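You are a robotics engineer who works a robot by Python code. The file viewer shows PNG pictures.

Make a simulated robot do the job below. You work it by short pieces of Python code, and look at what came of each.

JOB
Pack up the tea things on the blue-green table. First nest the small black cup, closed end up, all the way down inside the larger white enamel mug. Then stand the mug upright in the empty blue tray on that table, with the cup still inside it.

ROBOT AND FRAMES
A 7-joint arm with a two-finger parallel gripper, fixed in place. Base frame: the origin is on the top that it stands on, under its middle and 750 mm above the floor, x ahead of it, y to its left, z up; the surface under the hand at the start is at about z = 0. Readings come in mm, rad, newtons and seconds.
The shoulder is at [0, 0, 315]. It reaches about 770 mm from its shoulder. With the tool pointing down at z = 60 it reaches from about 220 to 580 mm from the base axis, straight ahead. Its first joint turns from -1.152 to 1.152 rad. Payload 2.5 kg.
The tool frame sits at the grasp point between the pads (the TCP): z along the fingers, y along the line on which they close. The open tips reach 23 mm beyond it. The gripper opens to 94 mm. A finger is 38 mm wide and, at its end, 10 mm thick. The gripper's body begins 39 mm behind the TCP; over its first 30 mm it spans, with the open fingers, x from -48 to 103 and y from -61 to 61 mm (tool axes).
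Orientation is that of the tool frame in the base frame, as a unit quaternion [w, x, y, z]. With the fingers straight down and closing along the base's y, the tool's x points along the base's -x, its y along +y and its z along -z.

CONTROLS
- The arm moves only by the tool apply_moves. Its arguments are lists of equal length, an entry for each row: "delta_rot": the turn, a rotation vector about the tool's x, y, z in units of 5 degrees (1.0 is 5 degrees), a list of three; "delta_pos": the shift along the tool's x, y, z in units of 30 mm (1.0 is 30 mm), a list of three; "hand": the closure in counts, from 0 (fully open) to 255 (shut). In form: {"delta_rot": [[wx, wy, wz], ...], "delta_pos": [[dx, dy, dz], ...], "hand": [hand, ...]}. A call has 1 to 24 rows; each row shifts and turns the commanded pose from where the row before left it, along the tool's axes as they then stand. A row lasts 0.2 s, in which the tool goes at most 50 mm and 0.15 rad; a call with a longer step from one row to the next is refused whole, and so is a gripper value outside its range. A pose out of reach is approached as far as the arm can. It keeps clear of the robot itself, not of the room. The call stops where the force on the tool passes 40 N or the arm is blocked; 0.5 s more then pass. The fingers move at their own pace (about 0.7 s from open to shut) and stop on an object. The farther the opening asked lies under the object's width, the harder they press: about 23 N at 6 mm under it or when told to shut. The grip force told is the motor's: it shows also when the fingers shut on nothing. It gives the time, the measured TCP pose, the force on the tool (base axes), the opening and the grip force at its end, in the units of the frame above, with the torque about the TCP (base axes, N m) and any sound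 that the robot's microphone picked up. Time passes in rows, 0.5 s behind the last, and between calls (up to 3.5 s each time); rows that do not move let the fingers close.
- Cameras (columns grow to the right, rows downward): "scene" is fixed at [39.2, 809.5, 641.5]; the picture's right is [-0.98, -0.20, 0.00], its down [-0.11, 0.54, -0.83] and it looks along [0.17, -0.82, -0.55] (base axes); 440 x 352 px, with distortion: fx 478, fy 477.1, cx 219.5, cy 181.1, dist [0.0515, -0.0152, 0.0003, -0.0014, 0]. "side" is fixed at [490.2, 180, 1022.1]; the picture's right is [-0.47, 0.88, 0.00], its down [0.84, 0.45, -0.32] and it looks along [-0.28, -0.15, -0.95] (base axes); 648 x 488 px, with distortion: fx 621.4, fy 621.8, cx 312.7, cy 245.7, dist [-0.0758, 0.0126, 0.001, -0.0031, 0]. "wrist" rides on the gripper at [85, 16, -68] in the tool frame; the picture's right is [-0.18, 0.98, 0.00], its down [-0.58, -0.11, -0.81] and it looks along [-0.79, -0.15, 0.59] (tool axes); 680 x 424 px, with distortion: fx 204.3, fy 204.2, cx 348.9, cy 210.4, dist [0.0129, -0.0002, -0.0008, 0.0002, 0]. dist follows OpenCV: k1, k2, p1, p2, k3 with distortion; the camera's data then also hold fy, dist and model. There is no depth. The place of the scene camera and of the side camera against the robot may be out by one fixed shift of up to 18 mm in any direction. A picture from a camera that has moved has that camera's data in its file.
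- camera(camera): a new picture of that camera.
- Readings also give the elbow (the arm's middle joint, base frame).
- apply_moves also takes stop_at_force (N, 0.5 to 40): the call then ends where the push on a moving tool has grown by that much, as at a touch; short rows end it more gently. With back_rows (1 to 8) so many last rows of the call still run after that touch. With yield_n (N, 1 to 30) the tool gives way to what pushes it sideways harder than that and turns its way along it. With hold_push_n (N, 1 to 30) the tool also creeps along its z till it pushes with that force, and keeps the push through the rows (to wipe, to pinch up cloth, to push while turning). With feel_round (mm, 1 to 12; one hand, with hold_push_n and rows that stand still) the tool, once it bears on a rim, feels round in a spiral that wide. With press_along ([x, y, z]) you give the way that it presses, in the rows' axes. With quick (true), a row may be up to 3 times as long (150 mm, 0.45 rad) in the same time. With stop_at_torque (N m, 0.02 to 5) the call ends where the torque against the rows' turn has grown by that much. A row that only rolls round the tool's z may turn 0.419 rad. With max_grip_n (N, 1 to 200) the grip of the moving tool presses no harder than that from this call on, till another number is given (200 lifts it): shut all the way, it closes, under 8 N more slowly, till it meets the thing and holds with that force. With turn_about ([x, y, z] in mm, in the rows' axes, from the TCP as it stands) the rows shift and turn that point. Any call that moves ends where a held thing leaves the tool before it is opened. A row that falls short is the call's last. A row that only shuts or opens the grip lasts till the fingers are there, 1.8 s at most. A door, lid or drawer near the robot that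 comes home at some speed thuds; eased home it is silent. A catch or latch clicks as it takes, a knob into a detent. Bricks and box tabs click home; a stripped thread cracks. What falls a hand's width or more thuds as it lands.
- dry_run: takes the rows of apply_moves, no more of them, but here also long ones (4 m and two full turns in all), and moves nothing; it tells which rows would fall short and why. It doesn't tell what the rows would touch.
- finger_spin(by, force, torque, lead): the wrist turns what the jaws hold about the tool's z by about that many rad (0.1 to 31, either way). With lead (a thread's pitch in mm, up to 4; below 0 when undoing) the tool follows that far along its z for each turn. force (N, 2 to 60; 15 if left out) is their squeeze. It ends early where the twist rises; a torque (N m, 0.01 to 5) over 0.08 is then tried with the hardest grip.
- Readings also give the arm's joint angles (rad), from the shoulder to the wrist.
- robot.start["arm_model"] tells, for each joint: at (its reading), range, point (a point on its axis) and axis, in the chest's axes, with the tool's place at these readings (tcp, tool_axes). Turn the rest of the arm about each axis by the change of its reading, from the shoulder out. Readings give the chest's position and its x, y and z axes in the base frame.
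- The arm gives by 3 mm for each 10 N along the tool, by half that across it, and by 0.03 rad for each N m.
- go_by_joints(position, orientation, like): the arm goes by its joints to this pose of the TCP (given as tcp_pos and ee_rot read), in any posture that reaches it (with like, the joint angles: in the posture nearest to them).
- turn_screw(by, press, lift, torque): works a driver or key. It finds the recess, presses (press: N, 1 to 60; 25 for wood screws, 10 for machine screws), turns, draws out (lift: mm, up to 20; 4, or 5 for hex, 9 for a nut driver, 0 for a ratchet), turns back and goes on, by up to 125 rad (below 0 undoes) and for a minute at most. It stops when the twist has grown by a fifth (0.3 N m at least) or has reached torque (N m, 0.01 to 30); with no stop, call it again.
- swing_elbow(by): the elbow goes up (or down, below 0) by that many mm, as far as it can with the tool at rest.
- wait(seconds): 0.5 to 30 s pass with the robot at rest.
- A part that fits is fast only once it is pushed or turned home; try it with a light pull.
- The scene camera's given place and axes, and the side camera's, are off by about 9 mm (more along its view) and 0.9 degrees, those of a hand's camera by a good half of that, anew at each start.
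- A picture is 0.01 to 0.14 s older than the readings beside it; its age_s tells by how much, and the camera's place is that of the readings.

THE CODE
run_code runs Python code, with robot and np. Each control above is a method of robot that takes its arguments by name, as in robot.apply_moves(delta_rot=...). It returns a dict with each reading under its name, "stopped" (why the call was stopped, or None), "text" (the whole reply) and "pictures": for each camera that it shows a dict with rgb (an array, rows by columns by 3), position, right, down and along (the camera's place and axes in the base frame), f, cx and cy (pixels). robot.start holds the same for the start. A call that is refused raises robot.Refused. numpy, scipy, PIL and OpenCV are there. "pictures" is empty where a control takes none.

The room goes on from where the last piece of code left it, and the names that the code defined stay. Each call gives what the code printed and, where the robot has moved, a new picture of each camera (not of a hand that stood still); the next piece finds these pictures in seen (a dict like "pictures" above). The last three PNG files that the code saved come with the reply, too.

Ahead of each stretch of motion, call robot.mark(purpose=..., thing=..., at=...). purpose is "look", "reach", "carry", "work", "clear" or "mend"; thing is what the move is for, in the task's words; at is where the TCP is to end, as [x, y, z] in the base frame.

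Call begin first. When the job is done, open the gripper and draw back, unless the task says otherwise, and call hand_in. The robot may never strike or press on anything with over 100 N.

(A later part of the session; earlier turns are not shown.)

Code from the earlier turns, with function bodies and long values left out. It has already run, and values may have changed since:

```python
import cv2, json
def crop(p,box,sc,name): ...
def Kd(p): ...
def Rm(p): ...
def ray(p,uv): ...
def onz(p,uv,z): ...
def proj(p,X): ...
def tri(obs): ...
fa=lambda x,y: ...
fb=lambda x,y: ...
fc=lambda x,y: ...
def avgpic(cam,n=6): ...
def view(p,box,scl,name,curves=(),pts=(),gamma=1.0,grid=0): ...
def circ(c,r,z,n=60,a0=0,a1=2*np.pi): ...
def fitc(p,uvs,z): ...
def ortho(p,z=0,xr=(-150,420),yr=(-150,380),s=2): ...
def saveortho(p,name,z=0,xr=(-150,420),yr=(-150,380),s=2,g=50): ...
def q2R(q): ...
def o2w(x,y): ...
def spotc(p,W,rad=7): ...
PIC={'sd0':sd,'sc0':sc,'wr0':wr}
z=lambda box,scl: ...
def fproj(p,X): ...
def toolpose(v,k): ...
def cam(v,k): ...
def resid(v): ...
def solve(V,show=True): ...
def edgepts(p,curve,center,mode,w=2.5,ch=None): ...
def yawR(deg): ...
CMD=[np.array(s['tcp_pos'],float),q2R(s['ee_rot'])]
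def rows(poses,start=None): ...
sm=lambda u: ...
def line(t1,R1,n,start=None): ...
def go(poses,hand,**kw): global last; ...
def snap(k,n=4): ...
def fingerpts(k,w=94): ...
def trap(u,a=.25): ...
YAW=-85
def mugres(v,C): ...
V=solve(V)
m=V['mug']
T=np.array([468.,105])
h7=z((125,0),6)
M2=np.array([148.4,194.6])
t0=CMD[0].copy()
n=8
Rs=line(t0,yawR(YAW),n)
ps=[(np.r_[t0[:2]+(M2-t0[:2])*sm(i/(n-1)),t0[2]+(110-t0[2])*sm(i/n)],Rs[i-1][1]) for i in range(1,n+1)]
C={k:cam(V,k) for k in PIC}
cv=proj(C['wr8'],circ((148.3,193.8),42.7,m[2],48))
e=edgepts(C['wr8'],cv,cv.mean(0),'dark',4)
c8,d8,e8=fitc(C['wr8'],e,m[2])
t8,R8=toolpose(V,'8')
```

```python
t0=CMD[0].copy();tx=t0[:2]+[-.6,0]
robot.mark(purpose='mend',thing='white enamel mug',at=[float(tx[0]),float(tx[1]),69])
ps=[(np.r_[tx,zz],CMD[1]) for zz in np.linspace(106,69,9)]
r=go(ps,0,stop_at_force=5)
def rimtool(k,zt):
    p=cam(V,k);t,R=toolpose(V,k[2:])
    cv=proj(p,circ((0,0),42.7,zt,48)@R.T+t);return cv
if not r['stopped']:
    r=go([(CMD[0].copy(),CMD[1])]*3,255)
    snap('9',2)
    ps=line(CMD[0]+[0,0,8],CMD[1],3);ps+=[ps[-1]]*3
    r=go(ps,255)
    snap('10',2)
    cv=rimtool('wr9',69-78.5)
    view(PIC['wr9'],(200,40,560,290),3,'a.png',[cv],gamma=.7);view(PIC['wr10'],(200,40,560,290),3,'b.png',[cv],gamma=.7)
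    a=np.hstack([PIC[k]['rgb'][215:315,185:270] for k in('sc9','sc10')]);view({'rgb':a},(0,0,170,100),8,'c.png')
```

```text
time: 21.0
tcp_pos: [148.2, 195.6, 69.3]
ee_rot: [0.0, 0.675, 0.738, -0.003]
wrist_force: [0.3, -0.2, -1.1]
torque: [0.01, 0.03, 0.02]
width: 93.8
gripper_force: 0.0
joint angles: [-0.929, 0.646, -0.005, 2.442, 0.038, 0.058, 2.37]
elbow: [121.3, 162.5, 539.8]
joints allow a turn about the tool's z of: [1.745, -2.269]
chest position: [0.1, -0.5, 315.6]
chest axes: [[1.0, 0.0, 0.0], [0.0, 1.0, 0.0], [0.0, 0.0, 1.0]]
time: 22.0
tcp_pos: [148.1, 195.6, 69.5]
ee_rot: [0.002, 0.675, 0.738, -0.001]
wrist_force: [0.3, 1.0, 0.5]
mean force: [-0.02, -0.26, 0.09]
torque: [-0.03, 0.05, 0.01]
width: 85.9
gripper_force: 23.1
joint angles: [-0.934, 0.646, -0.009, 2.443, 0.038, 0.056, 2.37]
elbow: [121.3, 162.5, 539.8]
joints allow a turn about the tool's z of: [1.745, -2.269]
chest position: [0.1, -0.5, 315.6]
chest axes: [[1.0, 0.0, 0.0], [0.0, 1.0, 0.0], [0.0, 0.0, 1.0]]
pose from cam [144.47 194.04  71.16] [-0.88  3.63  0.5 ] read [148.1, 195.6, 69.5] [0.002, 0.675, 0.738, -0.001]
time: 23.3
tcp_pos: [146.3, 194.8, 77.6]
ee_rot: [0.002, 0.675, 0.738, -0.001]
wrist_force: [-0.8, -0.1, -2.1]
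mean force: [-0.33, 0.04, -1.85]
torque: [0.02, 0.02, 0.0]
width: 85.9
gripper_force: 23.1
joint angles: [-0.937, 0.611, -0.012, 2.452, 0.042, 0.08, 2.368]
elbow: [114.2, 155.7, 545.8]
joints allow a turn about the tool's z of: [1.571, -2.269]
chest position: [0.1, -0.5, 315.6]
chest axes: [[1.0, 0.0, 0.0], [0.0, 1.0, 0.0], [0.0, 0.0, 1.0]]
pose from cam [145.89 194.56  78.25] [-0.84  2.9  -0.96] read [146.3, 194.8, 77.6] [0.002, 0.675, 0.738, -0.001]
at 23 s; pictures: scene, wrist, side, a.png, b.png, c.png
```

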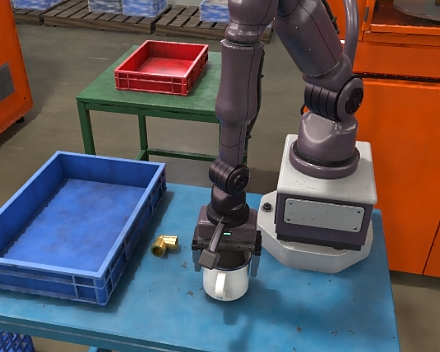

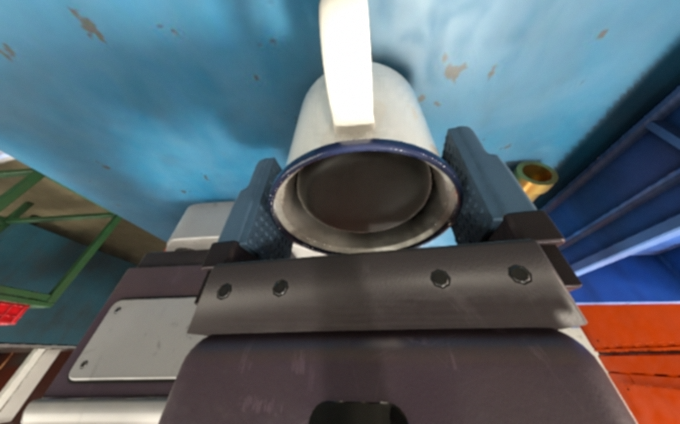

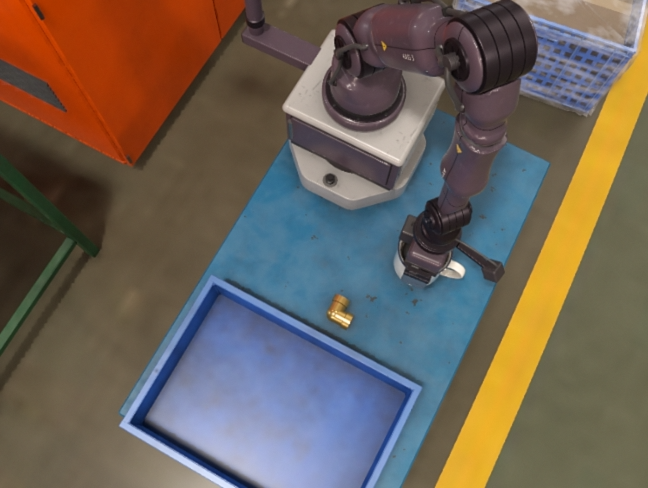

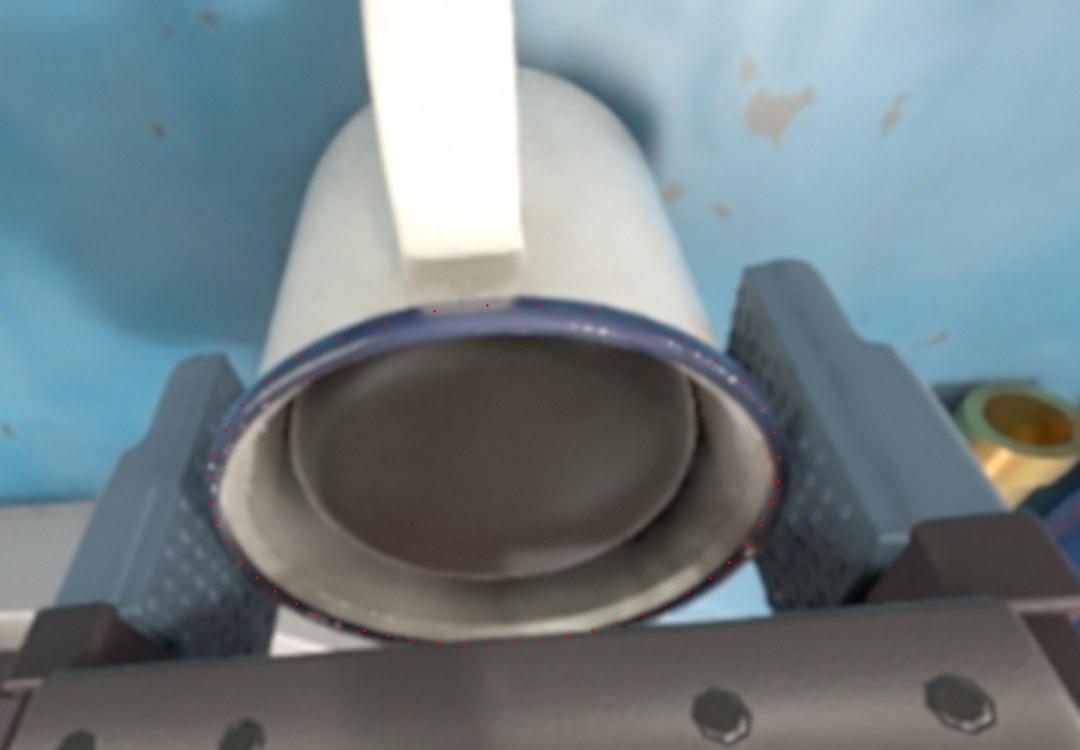

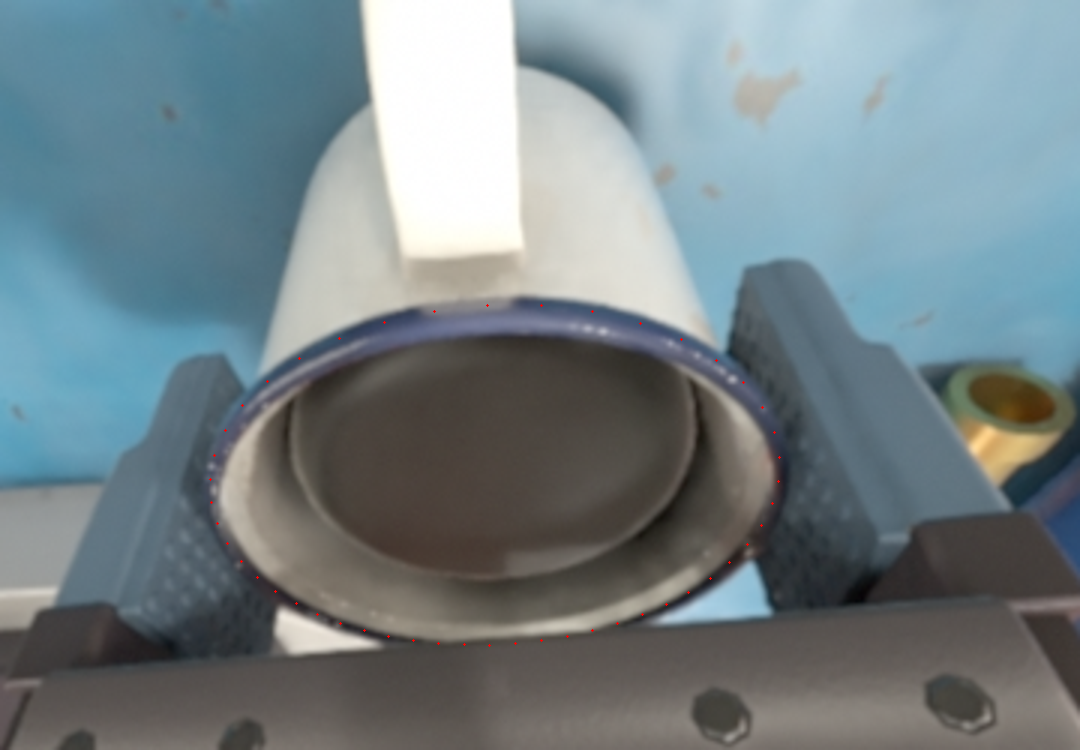

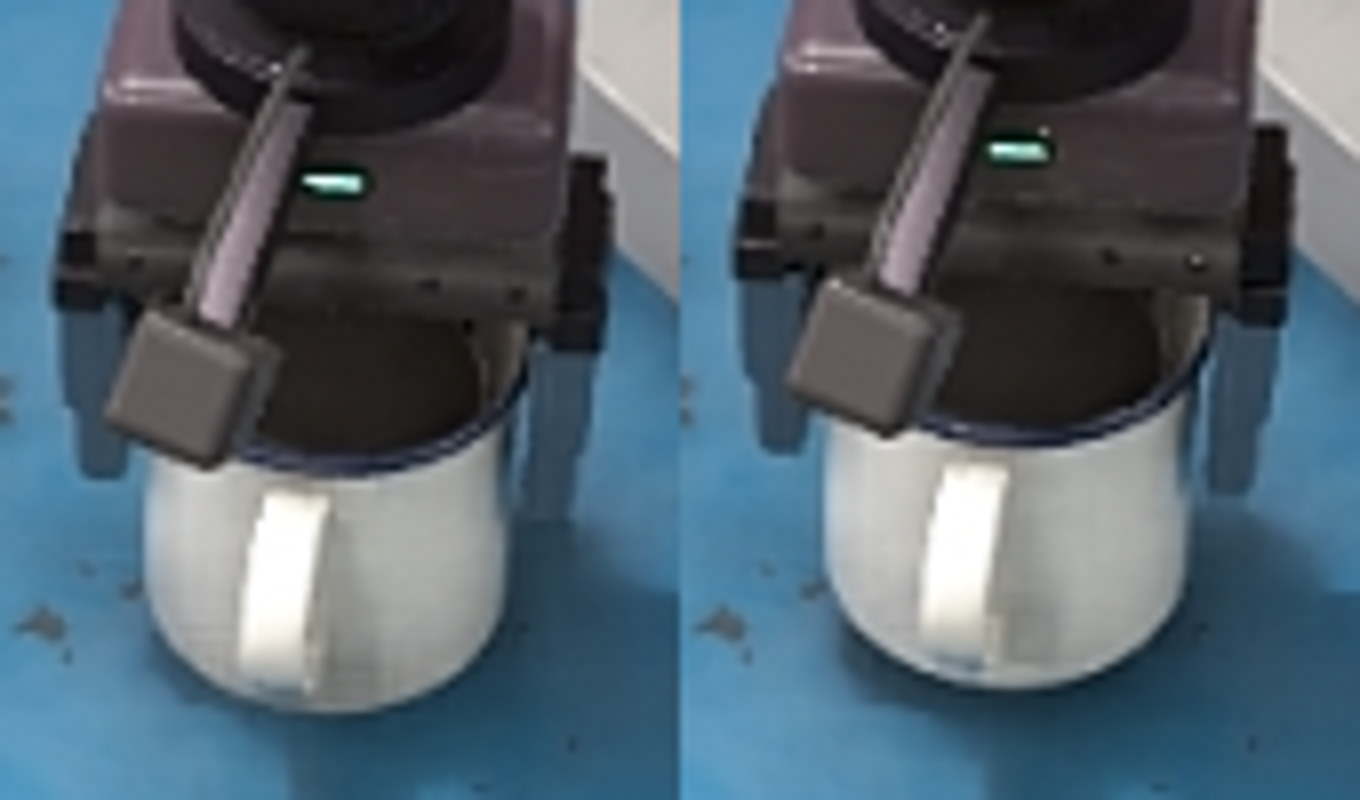

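```python
def slip(p):
    g=lambda q:cv2.cvtColor(np.asarray(q['rgb'],np.float32),cv2.COLOR_RGB2GRAY)
    a=g(PIC['wr9'])[115:175,310:420];b=g(p)[85:205,290:440]
    mt=cv2.matchTemplate(b,a,cv2.TM_CCOEFF_NORMED);_,mx,_,loc=cv2.minMaxLoc(mt);return loc[0]-20,loc[1]-30,round(mx,2)
robot.mark(purpose='carry',thing='white enamel mug with the cup inside',at=[468,105,75])
r=go(line(CMD[0]+[0,0,36],CMD[1],6),255)
sl=slip(r['pictures']['wrist']);print('slip',sl)
if not r['stopped'] and abs(sl[1])<=1 and sl[2]>.9:
    t0=CMD[0].copy();n=24
    ps=[(np.r_[t0[:2]+(T-t0[:2])*sm(i/20),t0[2]+(168-t0[2])*sm(i/8)-(168-95)*sm((i-15)/9)],CMD[1]) for i in range(1,n+1)]
    print(np.array([p for p,_ in ps]).round().tolist())
    r=go(ps,255);print('slip',slip(r['pictures']['wrist']))
```

```text
time: 24.8
tcp_pos: [147.4, 195.3, 112.4]
ee_rot: [0.002, 0.675, 0.738, -0.001]
wrist_force: [-0.7, -0.1, -2.6]
torque: [-0.02, 0.0, -0.03]
width: 85.9
gripper_force: 23.6
joint angles: [-0.953, 0.457, -0.03, 2.478, 0.047, 0.209, 2.361]
elbow: [91.7, 127.0, 573.8]
joints allow a turn about the tool's z of: [0.873, -6.283]
chest position: [0.1, -0.5, 315.6]
chest axes: [[1.0, 0.0, 0.0], [0.0, 1.0, 0.0], [0.0, 0.0, 1.0]]
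Traceback (most recent call last):
  File "code23", line 8, in <module>
    sl=slip(r['pictures']['wrist']);print('slip',sl)
            ~~~~~~~~~~~~~^^^^^^^^^
KeyError: 'wrist'
at 25 s; pictures: scene, wrist, side
```

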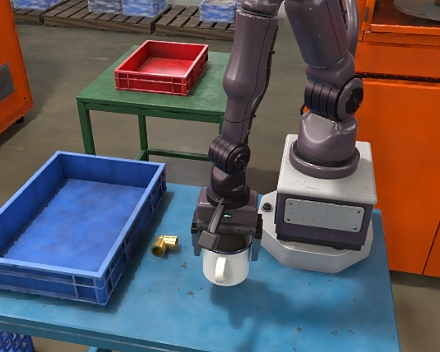

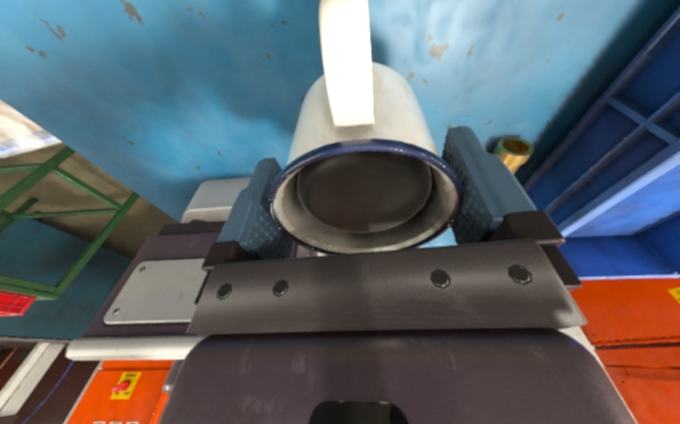

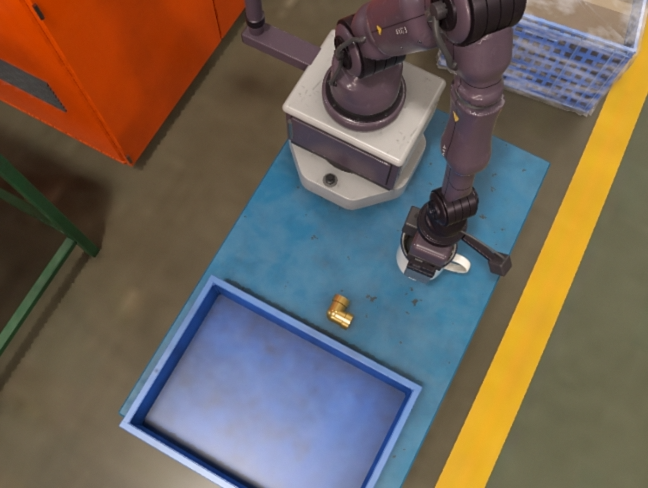

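```python
sl=slip(seen['wrist']);print('slip',sl)
if abs(sl[1])<=1 and sl[2]>.9:
    robot.mark(purpose='carry',thing='white enamel mug with the cup inside',at=[468,105,75])
    t0=CMD[0].copy();n=24
    ps=[(np.r_[t0[:2]+(T-t0[:2])*sm(i/20),t0[2]+(168-t0[2])*sm(i/8)-(168-90)*sm((i-15)/9)],CMD[1]) for i in range(1,n+1)]
    print(np.array([p for p,_ in ps]).round().tolist())
    r=go(ps,255);snap('11',3);print('slip',slip(PIC['wr11']))
```

```text
slip (0, 0, 1.0)
[[150.0, 194.0, 115.0], [157.0, 192.0, 122.0], [167.0, 189.0, 130.0], [181.0, 185.0, 140.0], [198.0, 181.0, 151.0], [217.0, 175.0, 159.0], [238.0, 169.0, 166.0], [261.0, 163.0, 168.0], [284.0, 156.0, 168.0], [308.0, 150.0, 168.0], [332.0, 143.0, 168.0], [355.0, 137.0, 168.0], [378.0, 130.0, 168.0], [399.0, 124.0, 168.0], [418.0, 119.0, 168.0], [435.0, 114.0, 165.0], [449.0, 110.0, 158.0], [459.0, 108.0, 148.0], [466.0, 106.0, 135.0], [468.0, 105.0, 123.0], [468.0, 105.0, 110.0], [468.0, 105.0, 100.0], [468.0, 105.0, 93.0], [468.0, 105.0, 90.0]]
time: 30.0
tcp_pos: [467.8, 106.0, 90.0]
ee_rot: [0.002, 0.675, 0.738, -0.001]
wrist_force: [0.3, -0.8, -2.2]
torque: [0.02, 0.0, -0.02]
width: 85.9
gripper_force: 23.0
joint angles: [-0.257, 0.951, -0.051, 1.463, 0.056, 0.73, 1.669]
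elbow: [251.5, 65.1, 464.3]
joints allow a turn about the tool's z of: [1.92, -5.411]
chest position: [0.1, -0.5, 315.6]
chest axes: [[1.0, 0.0, 0.0], [0.0, 1.0, 0.0], [0.0, 0.0, 1.0]]
pose from cam [467.52 105.61  90.84] [0.15 0.31 0.81] read [467.8, 106.0, 90.0] [0.002, 0.675, 0.738, -0.001]
slip (0, 0, 1.0)
at 30 s; pictures: scene, wrist, side
```

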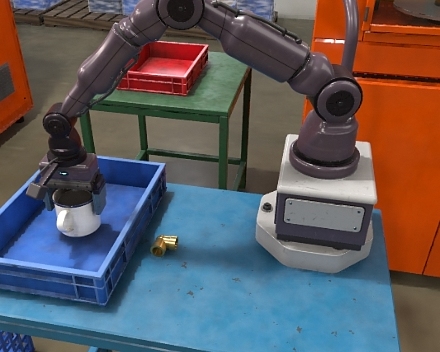

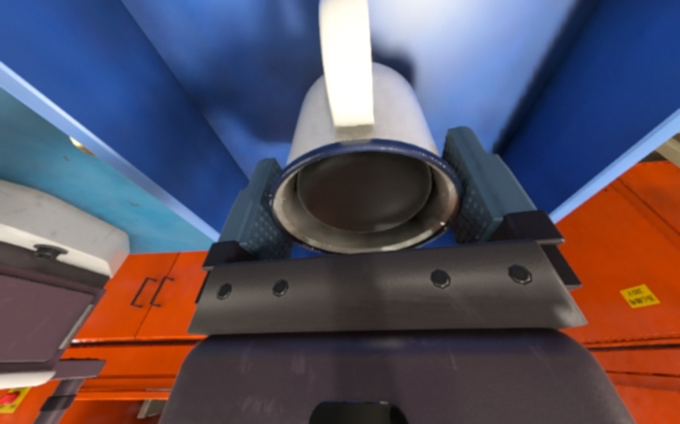

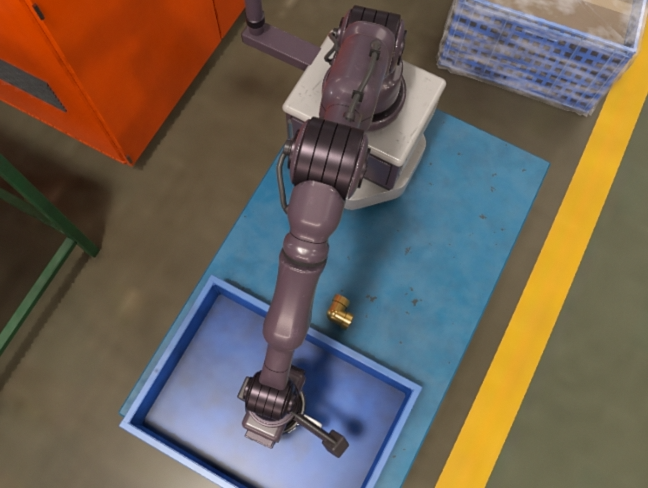

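```python
ps=[(np.r_[T,zz],CMD[1]) for zz in[87,83.5,80.5,78.5,77,75.5,74,72.5,71,69.5]]
r=go(ps,255,stop_at_force=2.5)
print(slip(avgpic('wrist',1)))
```

```text
time: 32.4
tcp_pos: [468.1, 105.9, 75.4]
ee_rot: [0.002, 0.675, 0.738, -0.001]
wrist_force: [0.1, -0.5, -1.1]
torque: [0.03, -0.01, 0.04]
width: 85.9
gripper_force: 22.9
joint angles: [-0.257, 0.988, -0.051, 1.45, 0.059, 0.703, 1.665]
elbow: [254.3, 65.7, 460.0]
joints allow a turn about the tool's z of: [1.92, -5.411]
chest position: [0.1, -0.5, 315.6]
chest axes: [[1.0, 0.0, 0.0], [0.0, 1.0, 0.0], [0.0, 0.0, 1.0]]
stopped in row 10: the force on the tool changed by as much as was asked; the commanded pose now lies on the row's line, as far along as the tool got
(0, 0, 1.0)
at 32 s; pictures: scene, wrist, side
```

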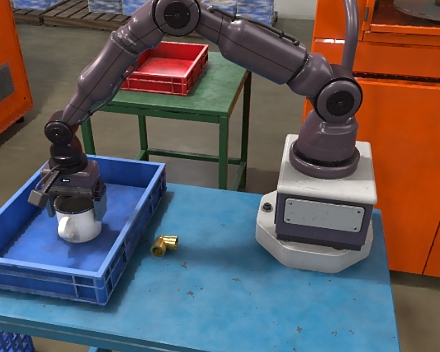

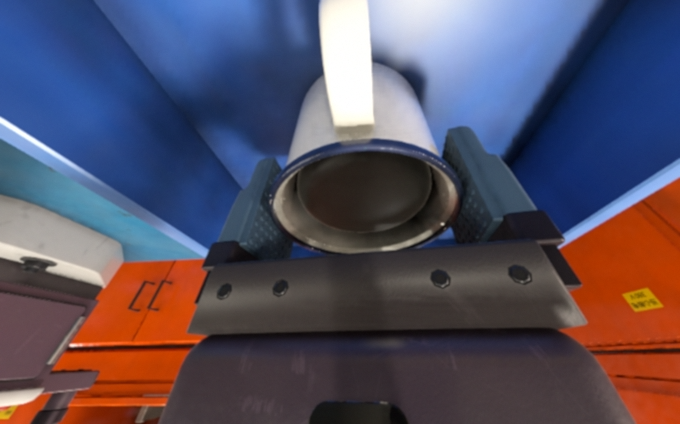

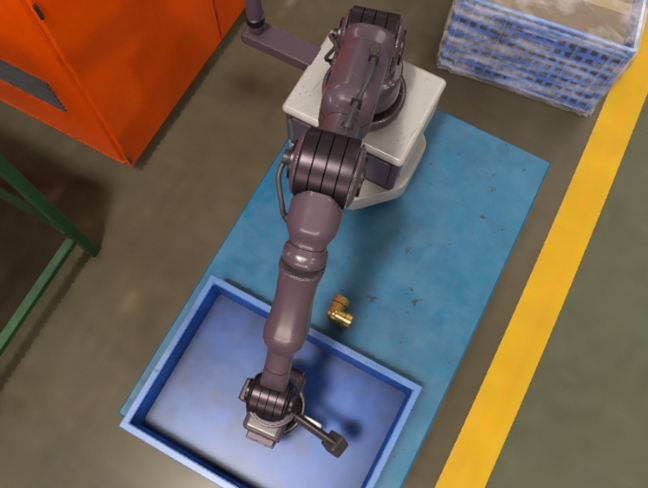

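```python
robot.mark(purpose='clear',thing='white enamel mug',at=[468,106,220])
r=go([(CMD[0].copy(),CMD[1])],0)
if r['width']>92:
    t0=CMD[0].copy()
    r=go([(t0+[0,0,dz],CMD[1]) for dz in[5,15,29,47,72,100,124,139,145]],0)
snap('12',5)
C={k:cam(V,k) for k in PIC}
zr=m[2]+5.5
cv=proj(C['wr12'],circ((468,105),42.7,zr,48));e=edgepts(C['wr12'],cv,cv.mean(0),'dark',4,ch=lambda im:im[...,:2].mean(2));cF,dF,eF=fitc(C['wr12'],e,zr);print(cF,dF,eF)
cs=[circ(cF,43,zr),circ(cF,28,69.5+5.5),circ(cF,40.5,8.5)]
view(C['wr12'],(280,0,440,160),6,'a.png',[proj(C['wr12'],c) for c in cs],gamma=.7)
view(C['sc12'],(35,175,125,260),11,'b.png',[proj(C['sc12'],c) for c in cs],gamma=.7)
a=np.hstack([PIC[k]['rgb'][140:330,0:280] for k in('sc0','sc12')]);view({'rgb':a},(0,0,560,190),3,'c.png')
```

```text
time: 32.7
tcp_pos: [468.3, 106.0, 75.5]
ee_rot: [0.002, 0.675, 0.738, -0.001]
wrist_force: [-0.8, 0.5, 0.8]
mean force: [0.39, -0.39, -0.86]
torque: [-0.01, -0.01, 0.0]
width: 94.0
gripper_force: 0.1
joint angles: [-0.257, 0.99, -0.051, 1.45, 0.059, 0.705, 1.665]
elbow: [254.3, 65.7, 460.0]
joints allow a turn about the tool's z of: [1.92, -5.411]
chest position: [0.1, -0.5, 315.6]
chest axes: [[1.0, 0.0, 0.0], [0.0, 1.0, 0.0], [0.0, 0.0, 1.0]]
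time: 35.0
tcp_pos: [468.0, 105.1, 219.4]
ee_rot: [0.002, 0.675, 0.738, -0.001]
wrist_force: [-0.4, 0.3, 1.2]
torque: [0.03, -0.02, 0.03]
width: 94.0
gripper_force: 0.1
joint angles: [-0.278, 0.696, -0.079, 1.445, 0.056, 1.004, 1.669]
elbow: [206.7, 58.4, 527.9]
joints allow a turn about the tool's z of: [1.92, -5.236]
chest position: [0.1, -0.5, 315.6]
chest axes: [[1.0, 0.0, 0.0], [0.0, 1.0, 0.0], [0.0, 0.0, 1.0]]
pose from cam [466.33 105.59 220.02] [-1.68  2.51  0.36] read [468.0, 105.1, 219.4] [0.002, 0.675, 0.738, -0.001]
[467.69 102.69] 87.6 0.79
at 35 s; pictures: scene, wrist, side, a.png, b.png, c.png
```

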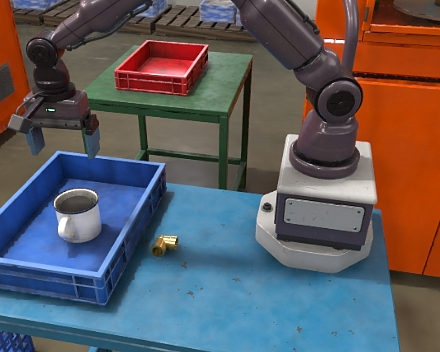

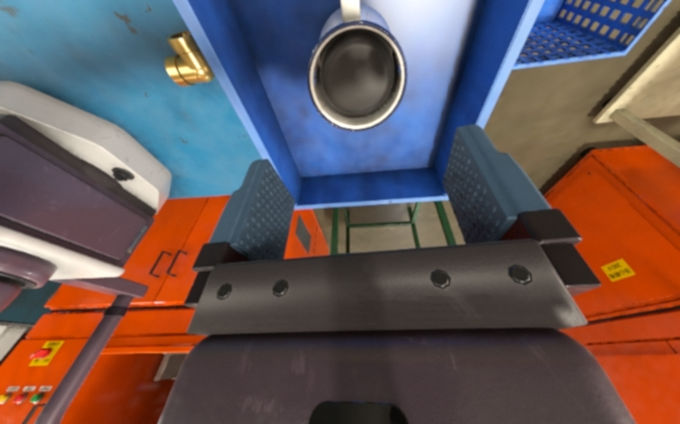

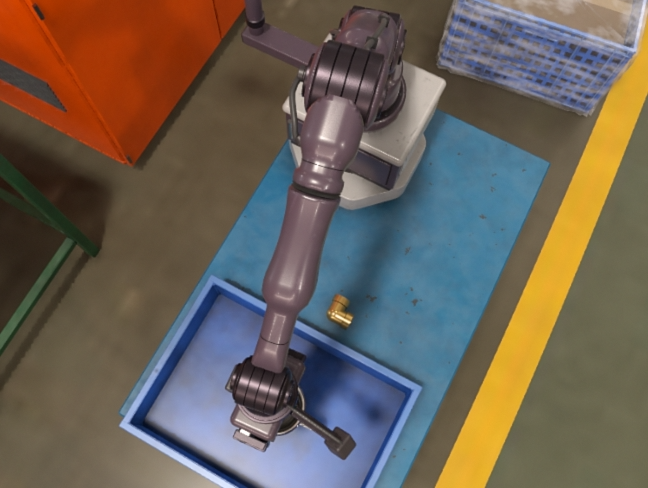

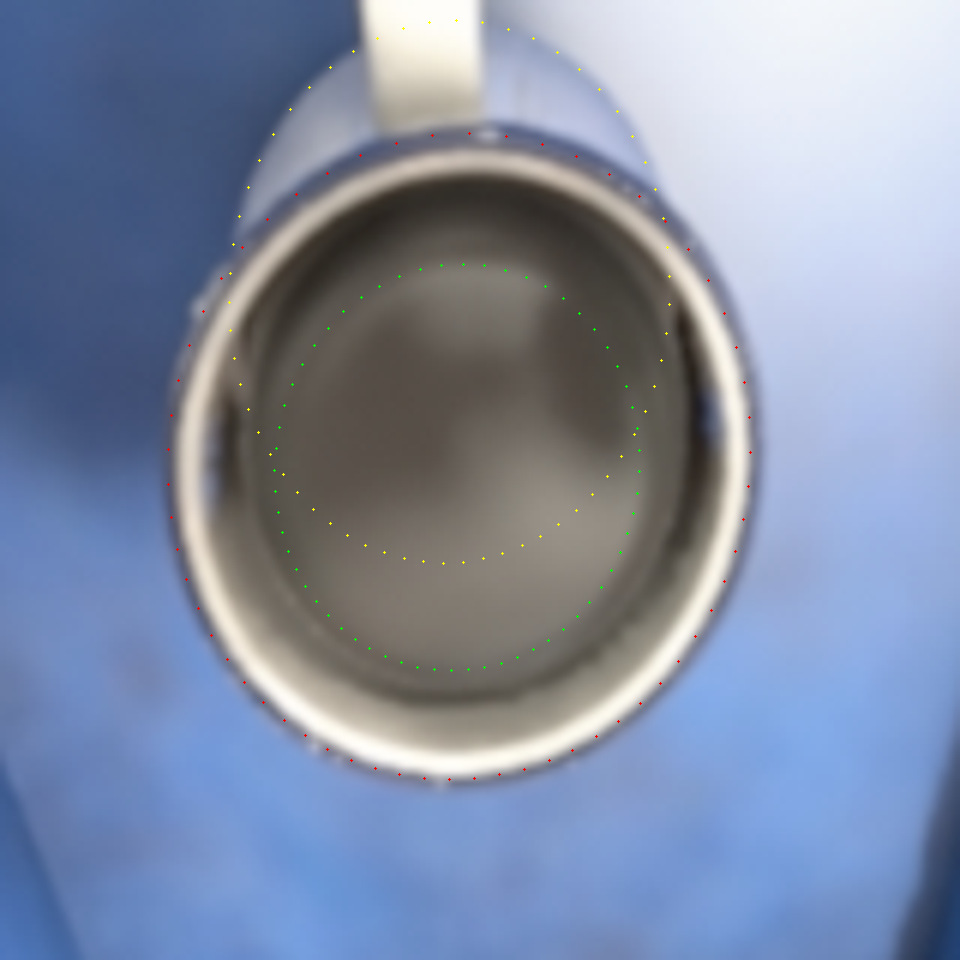

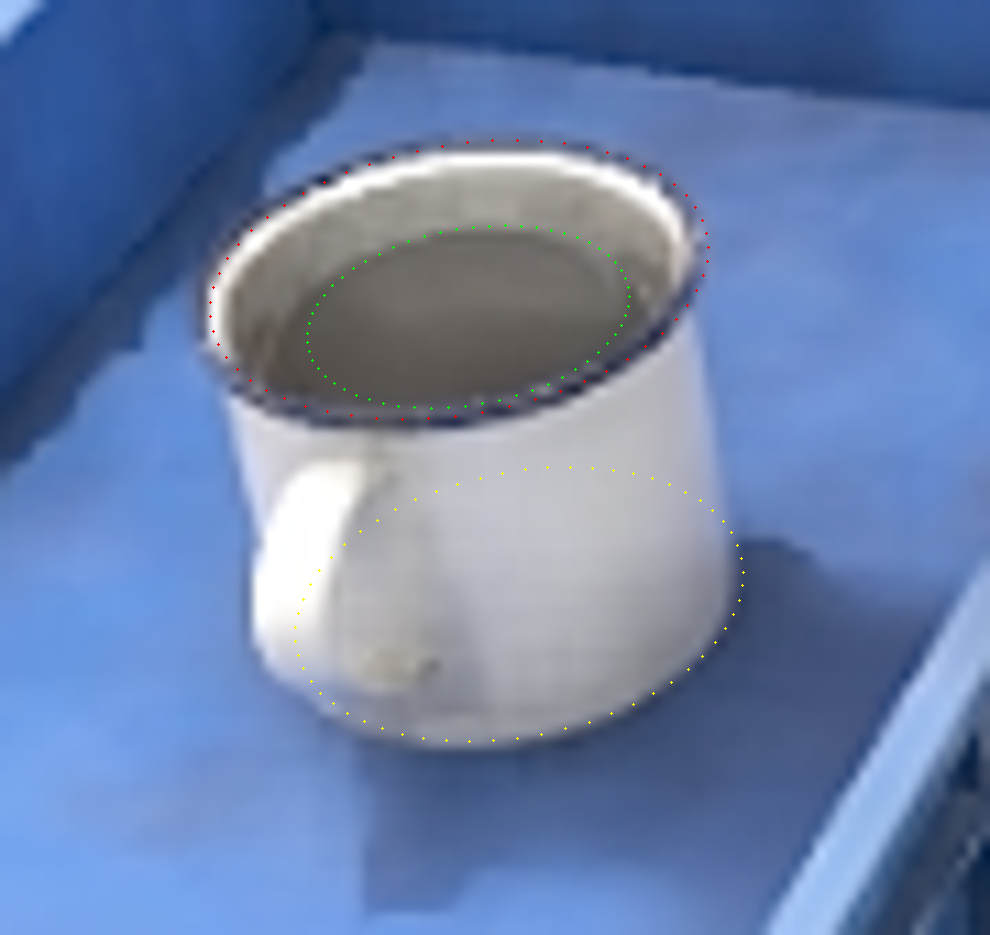

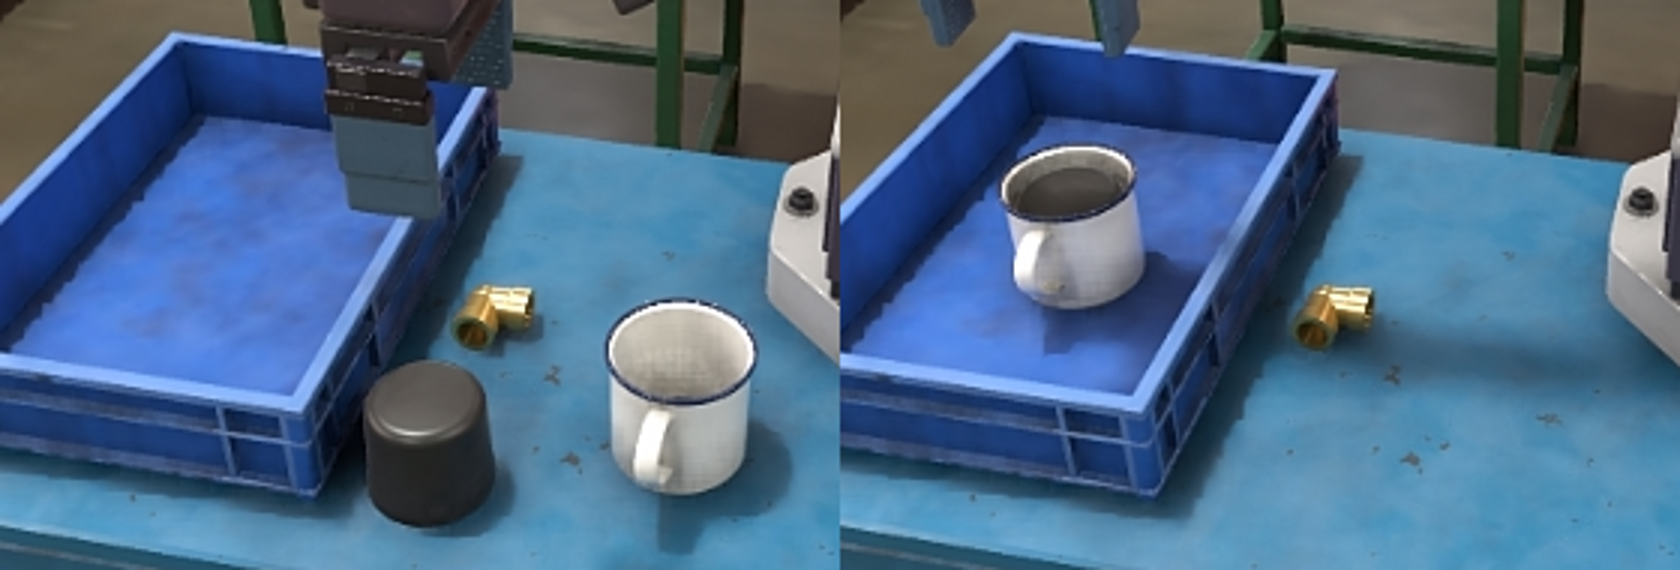

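Request:
hand_in()

```text
Handed in.
```

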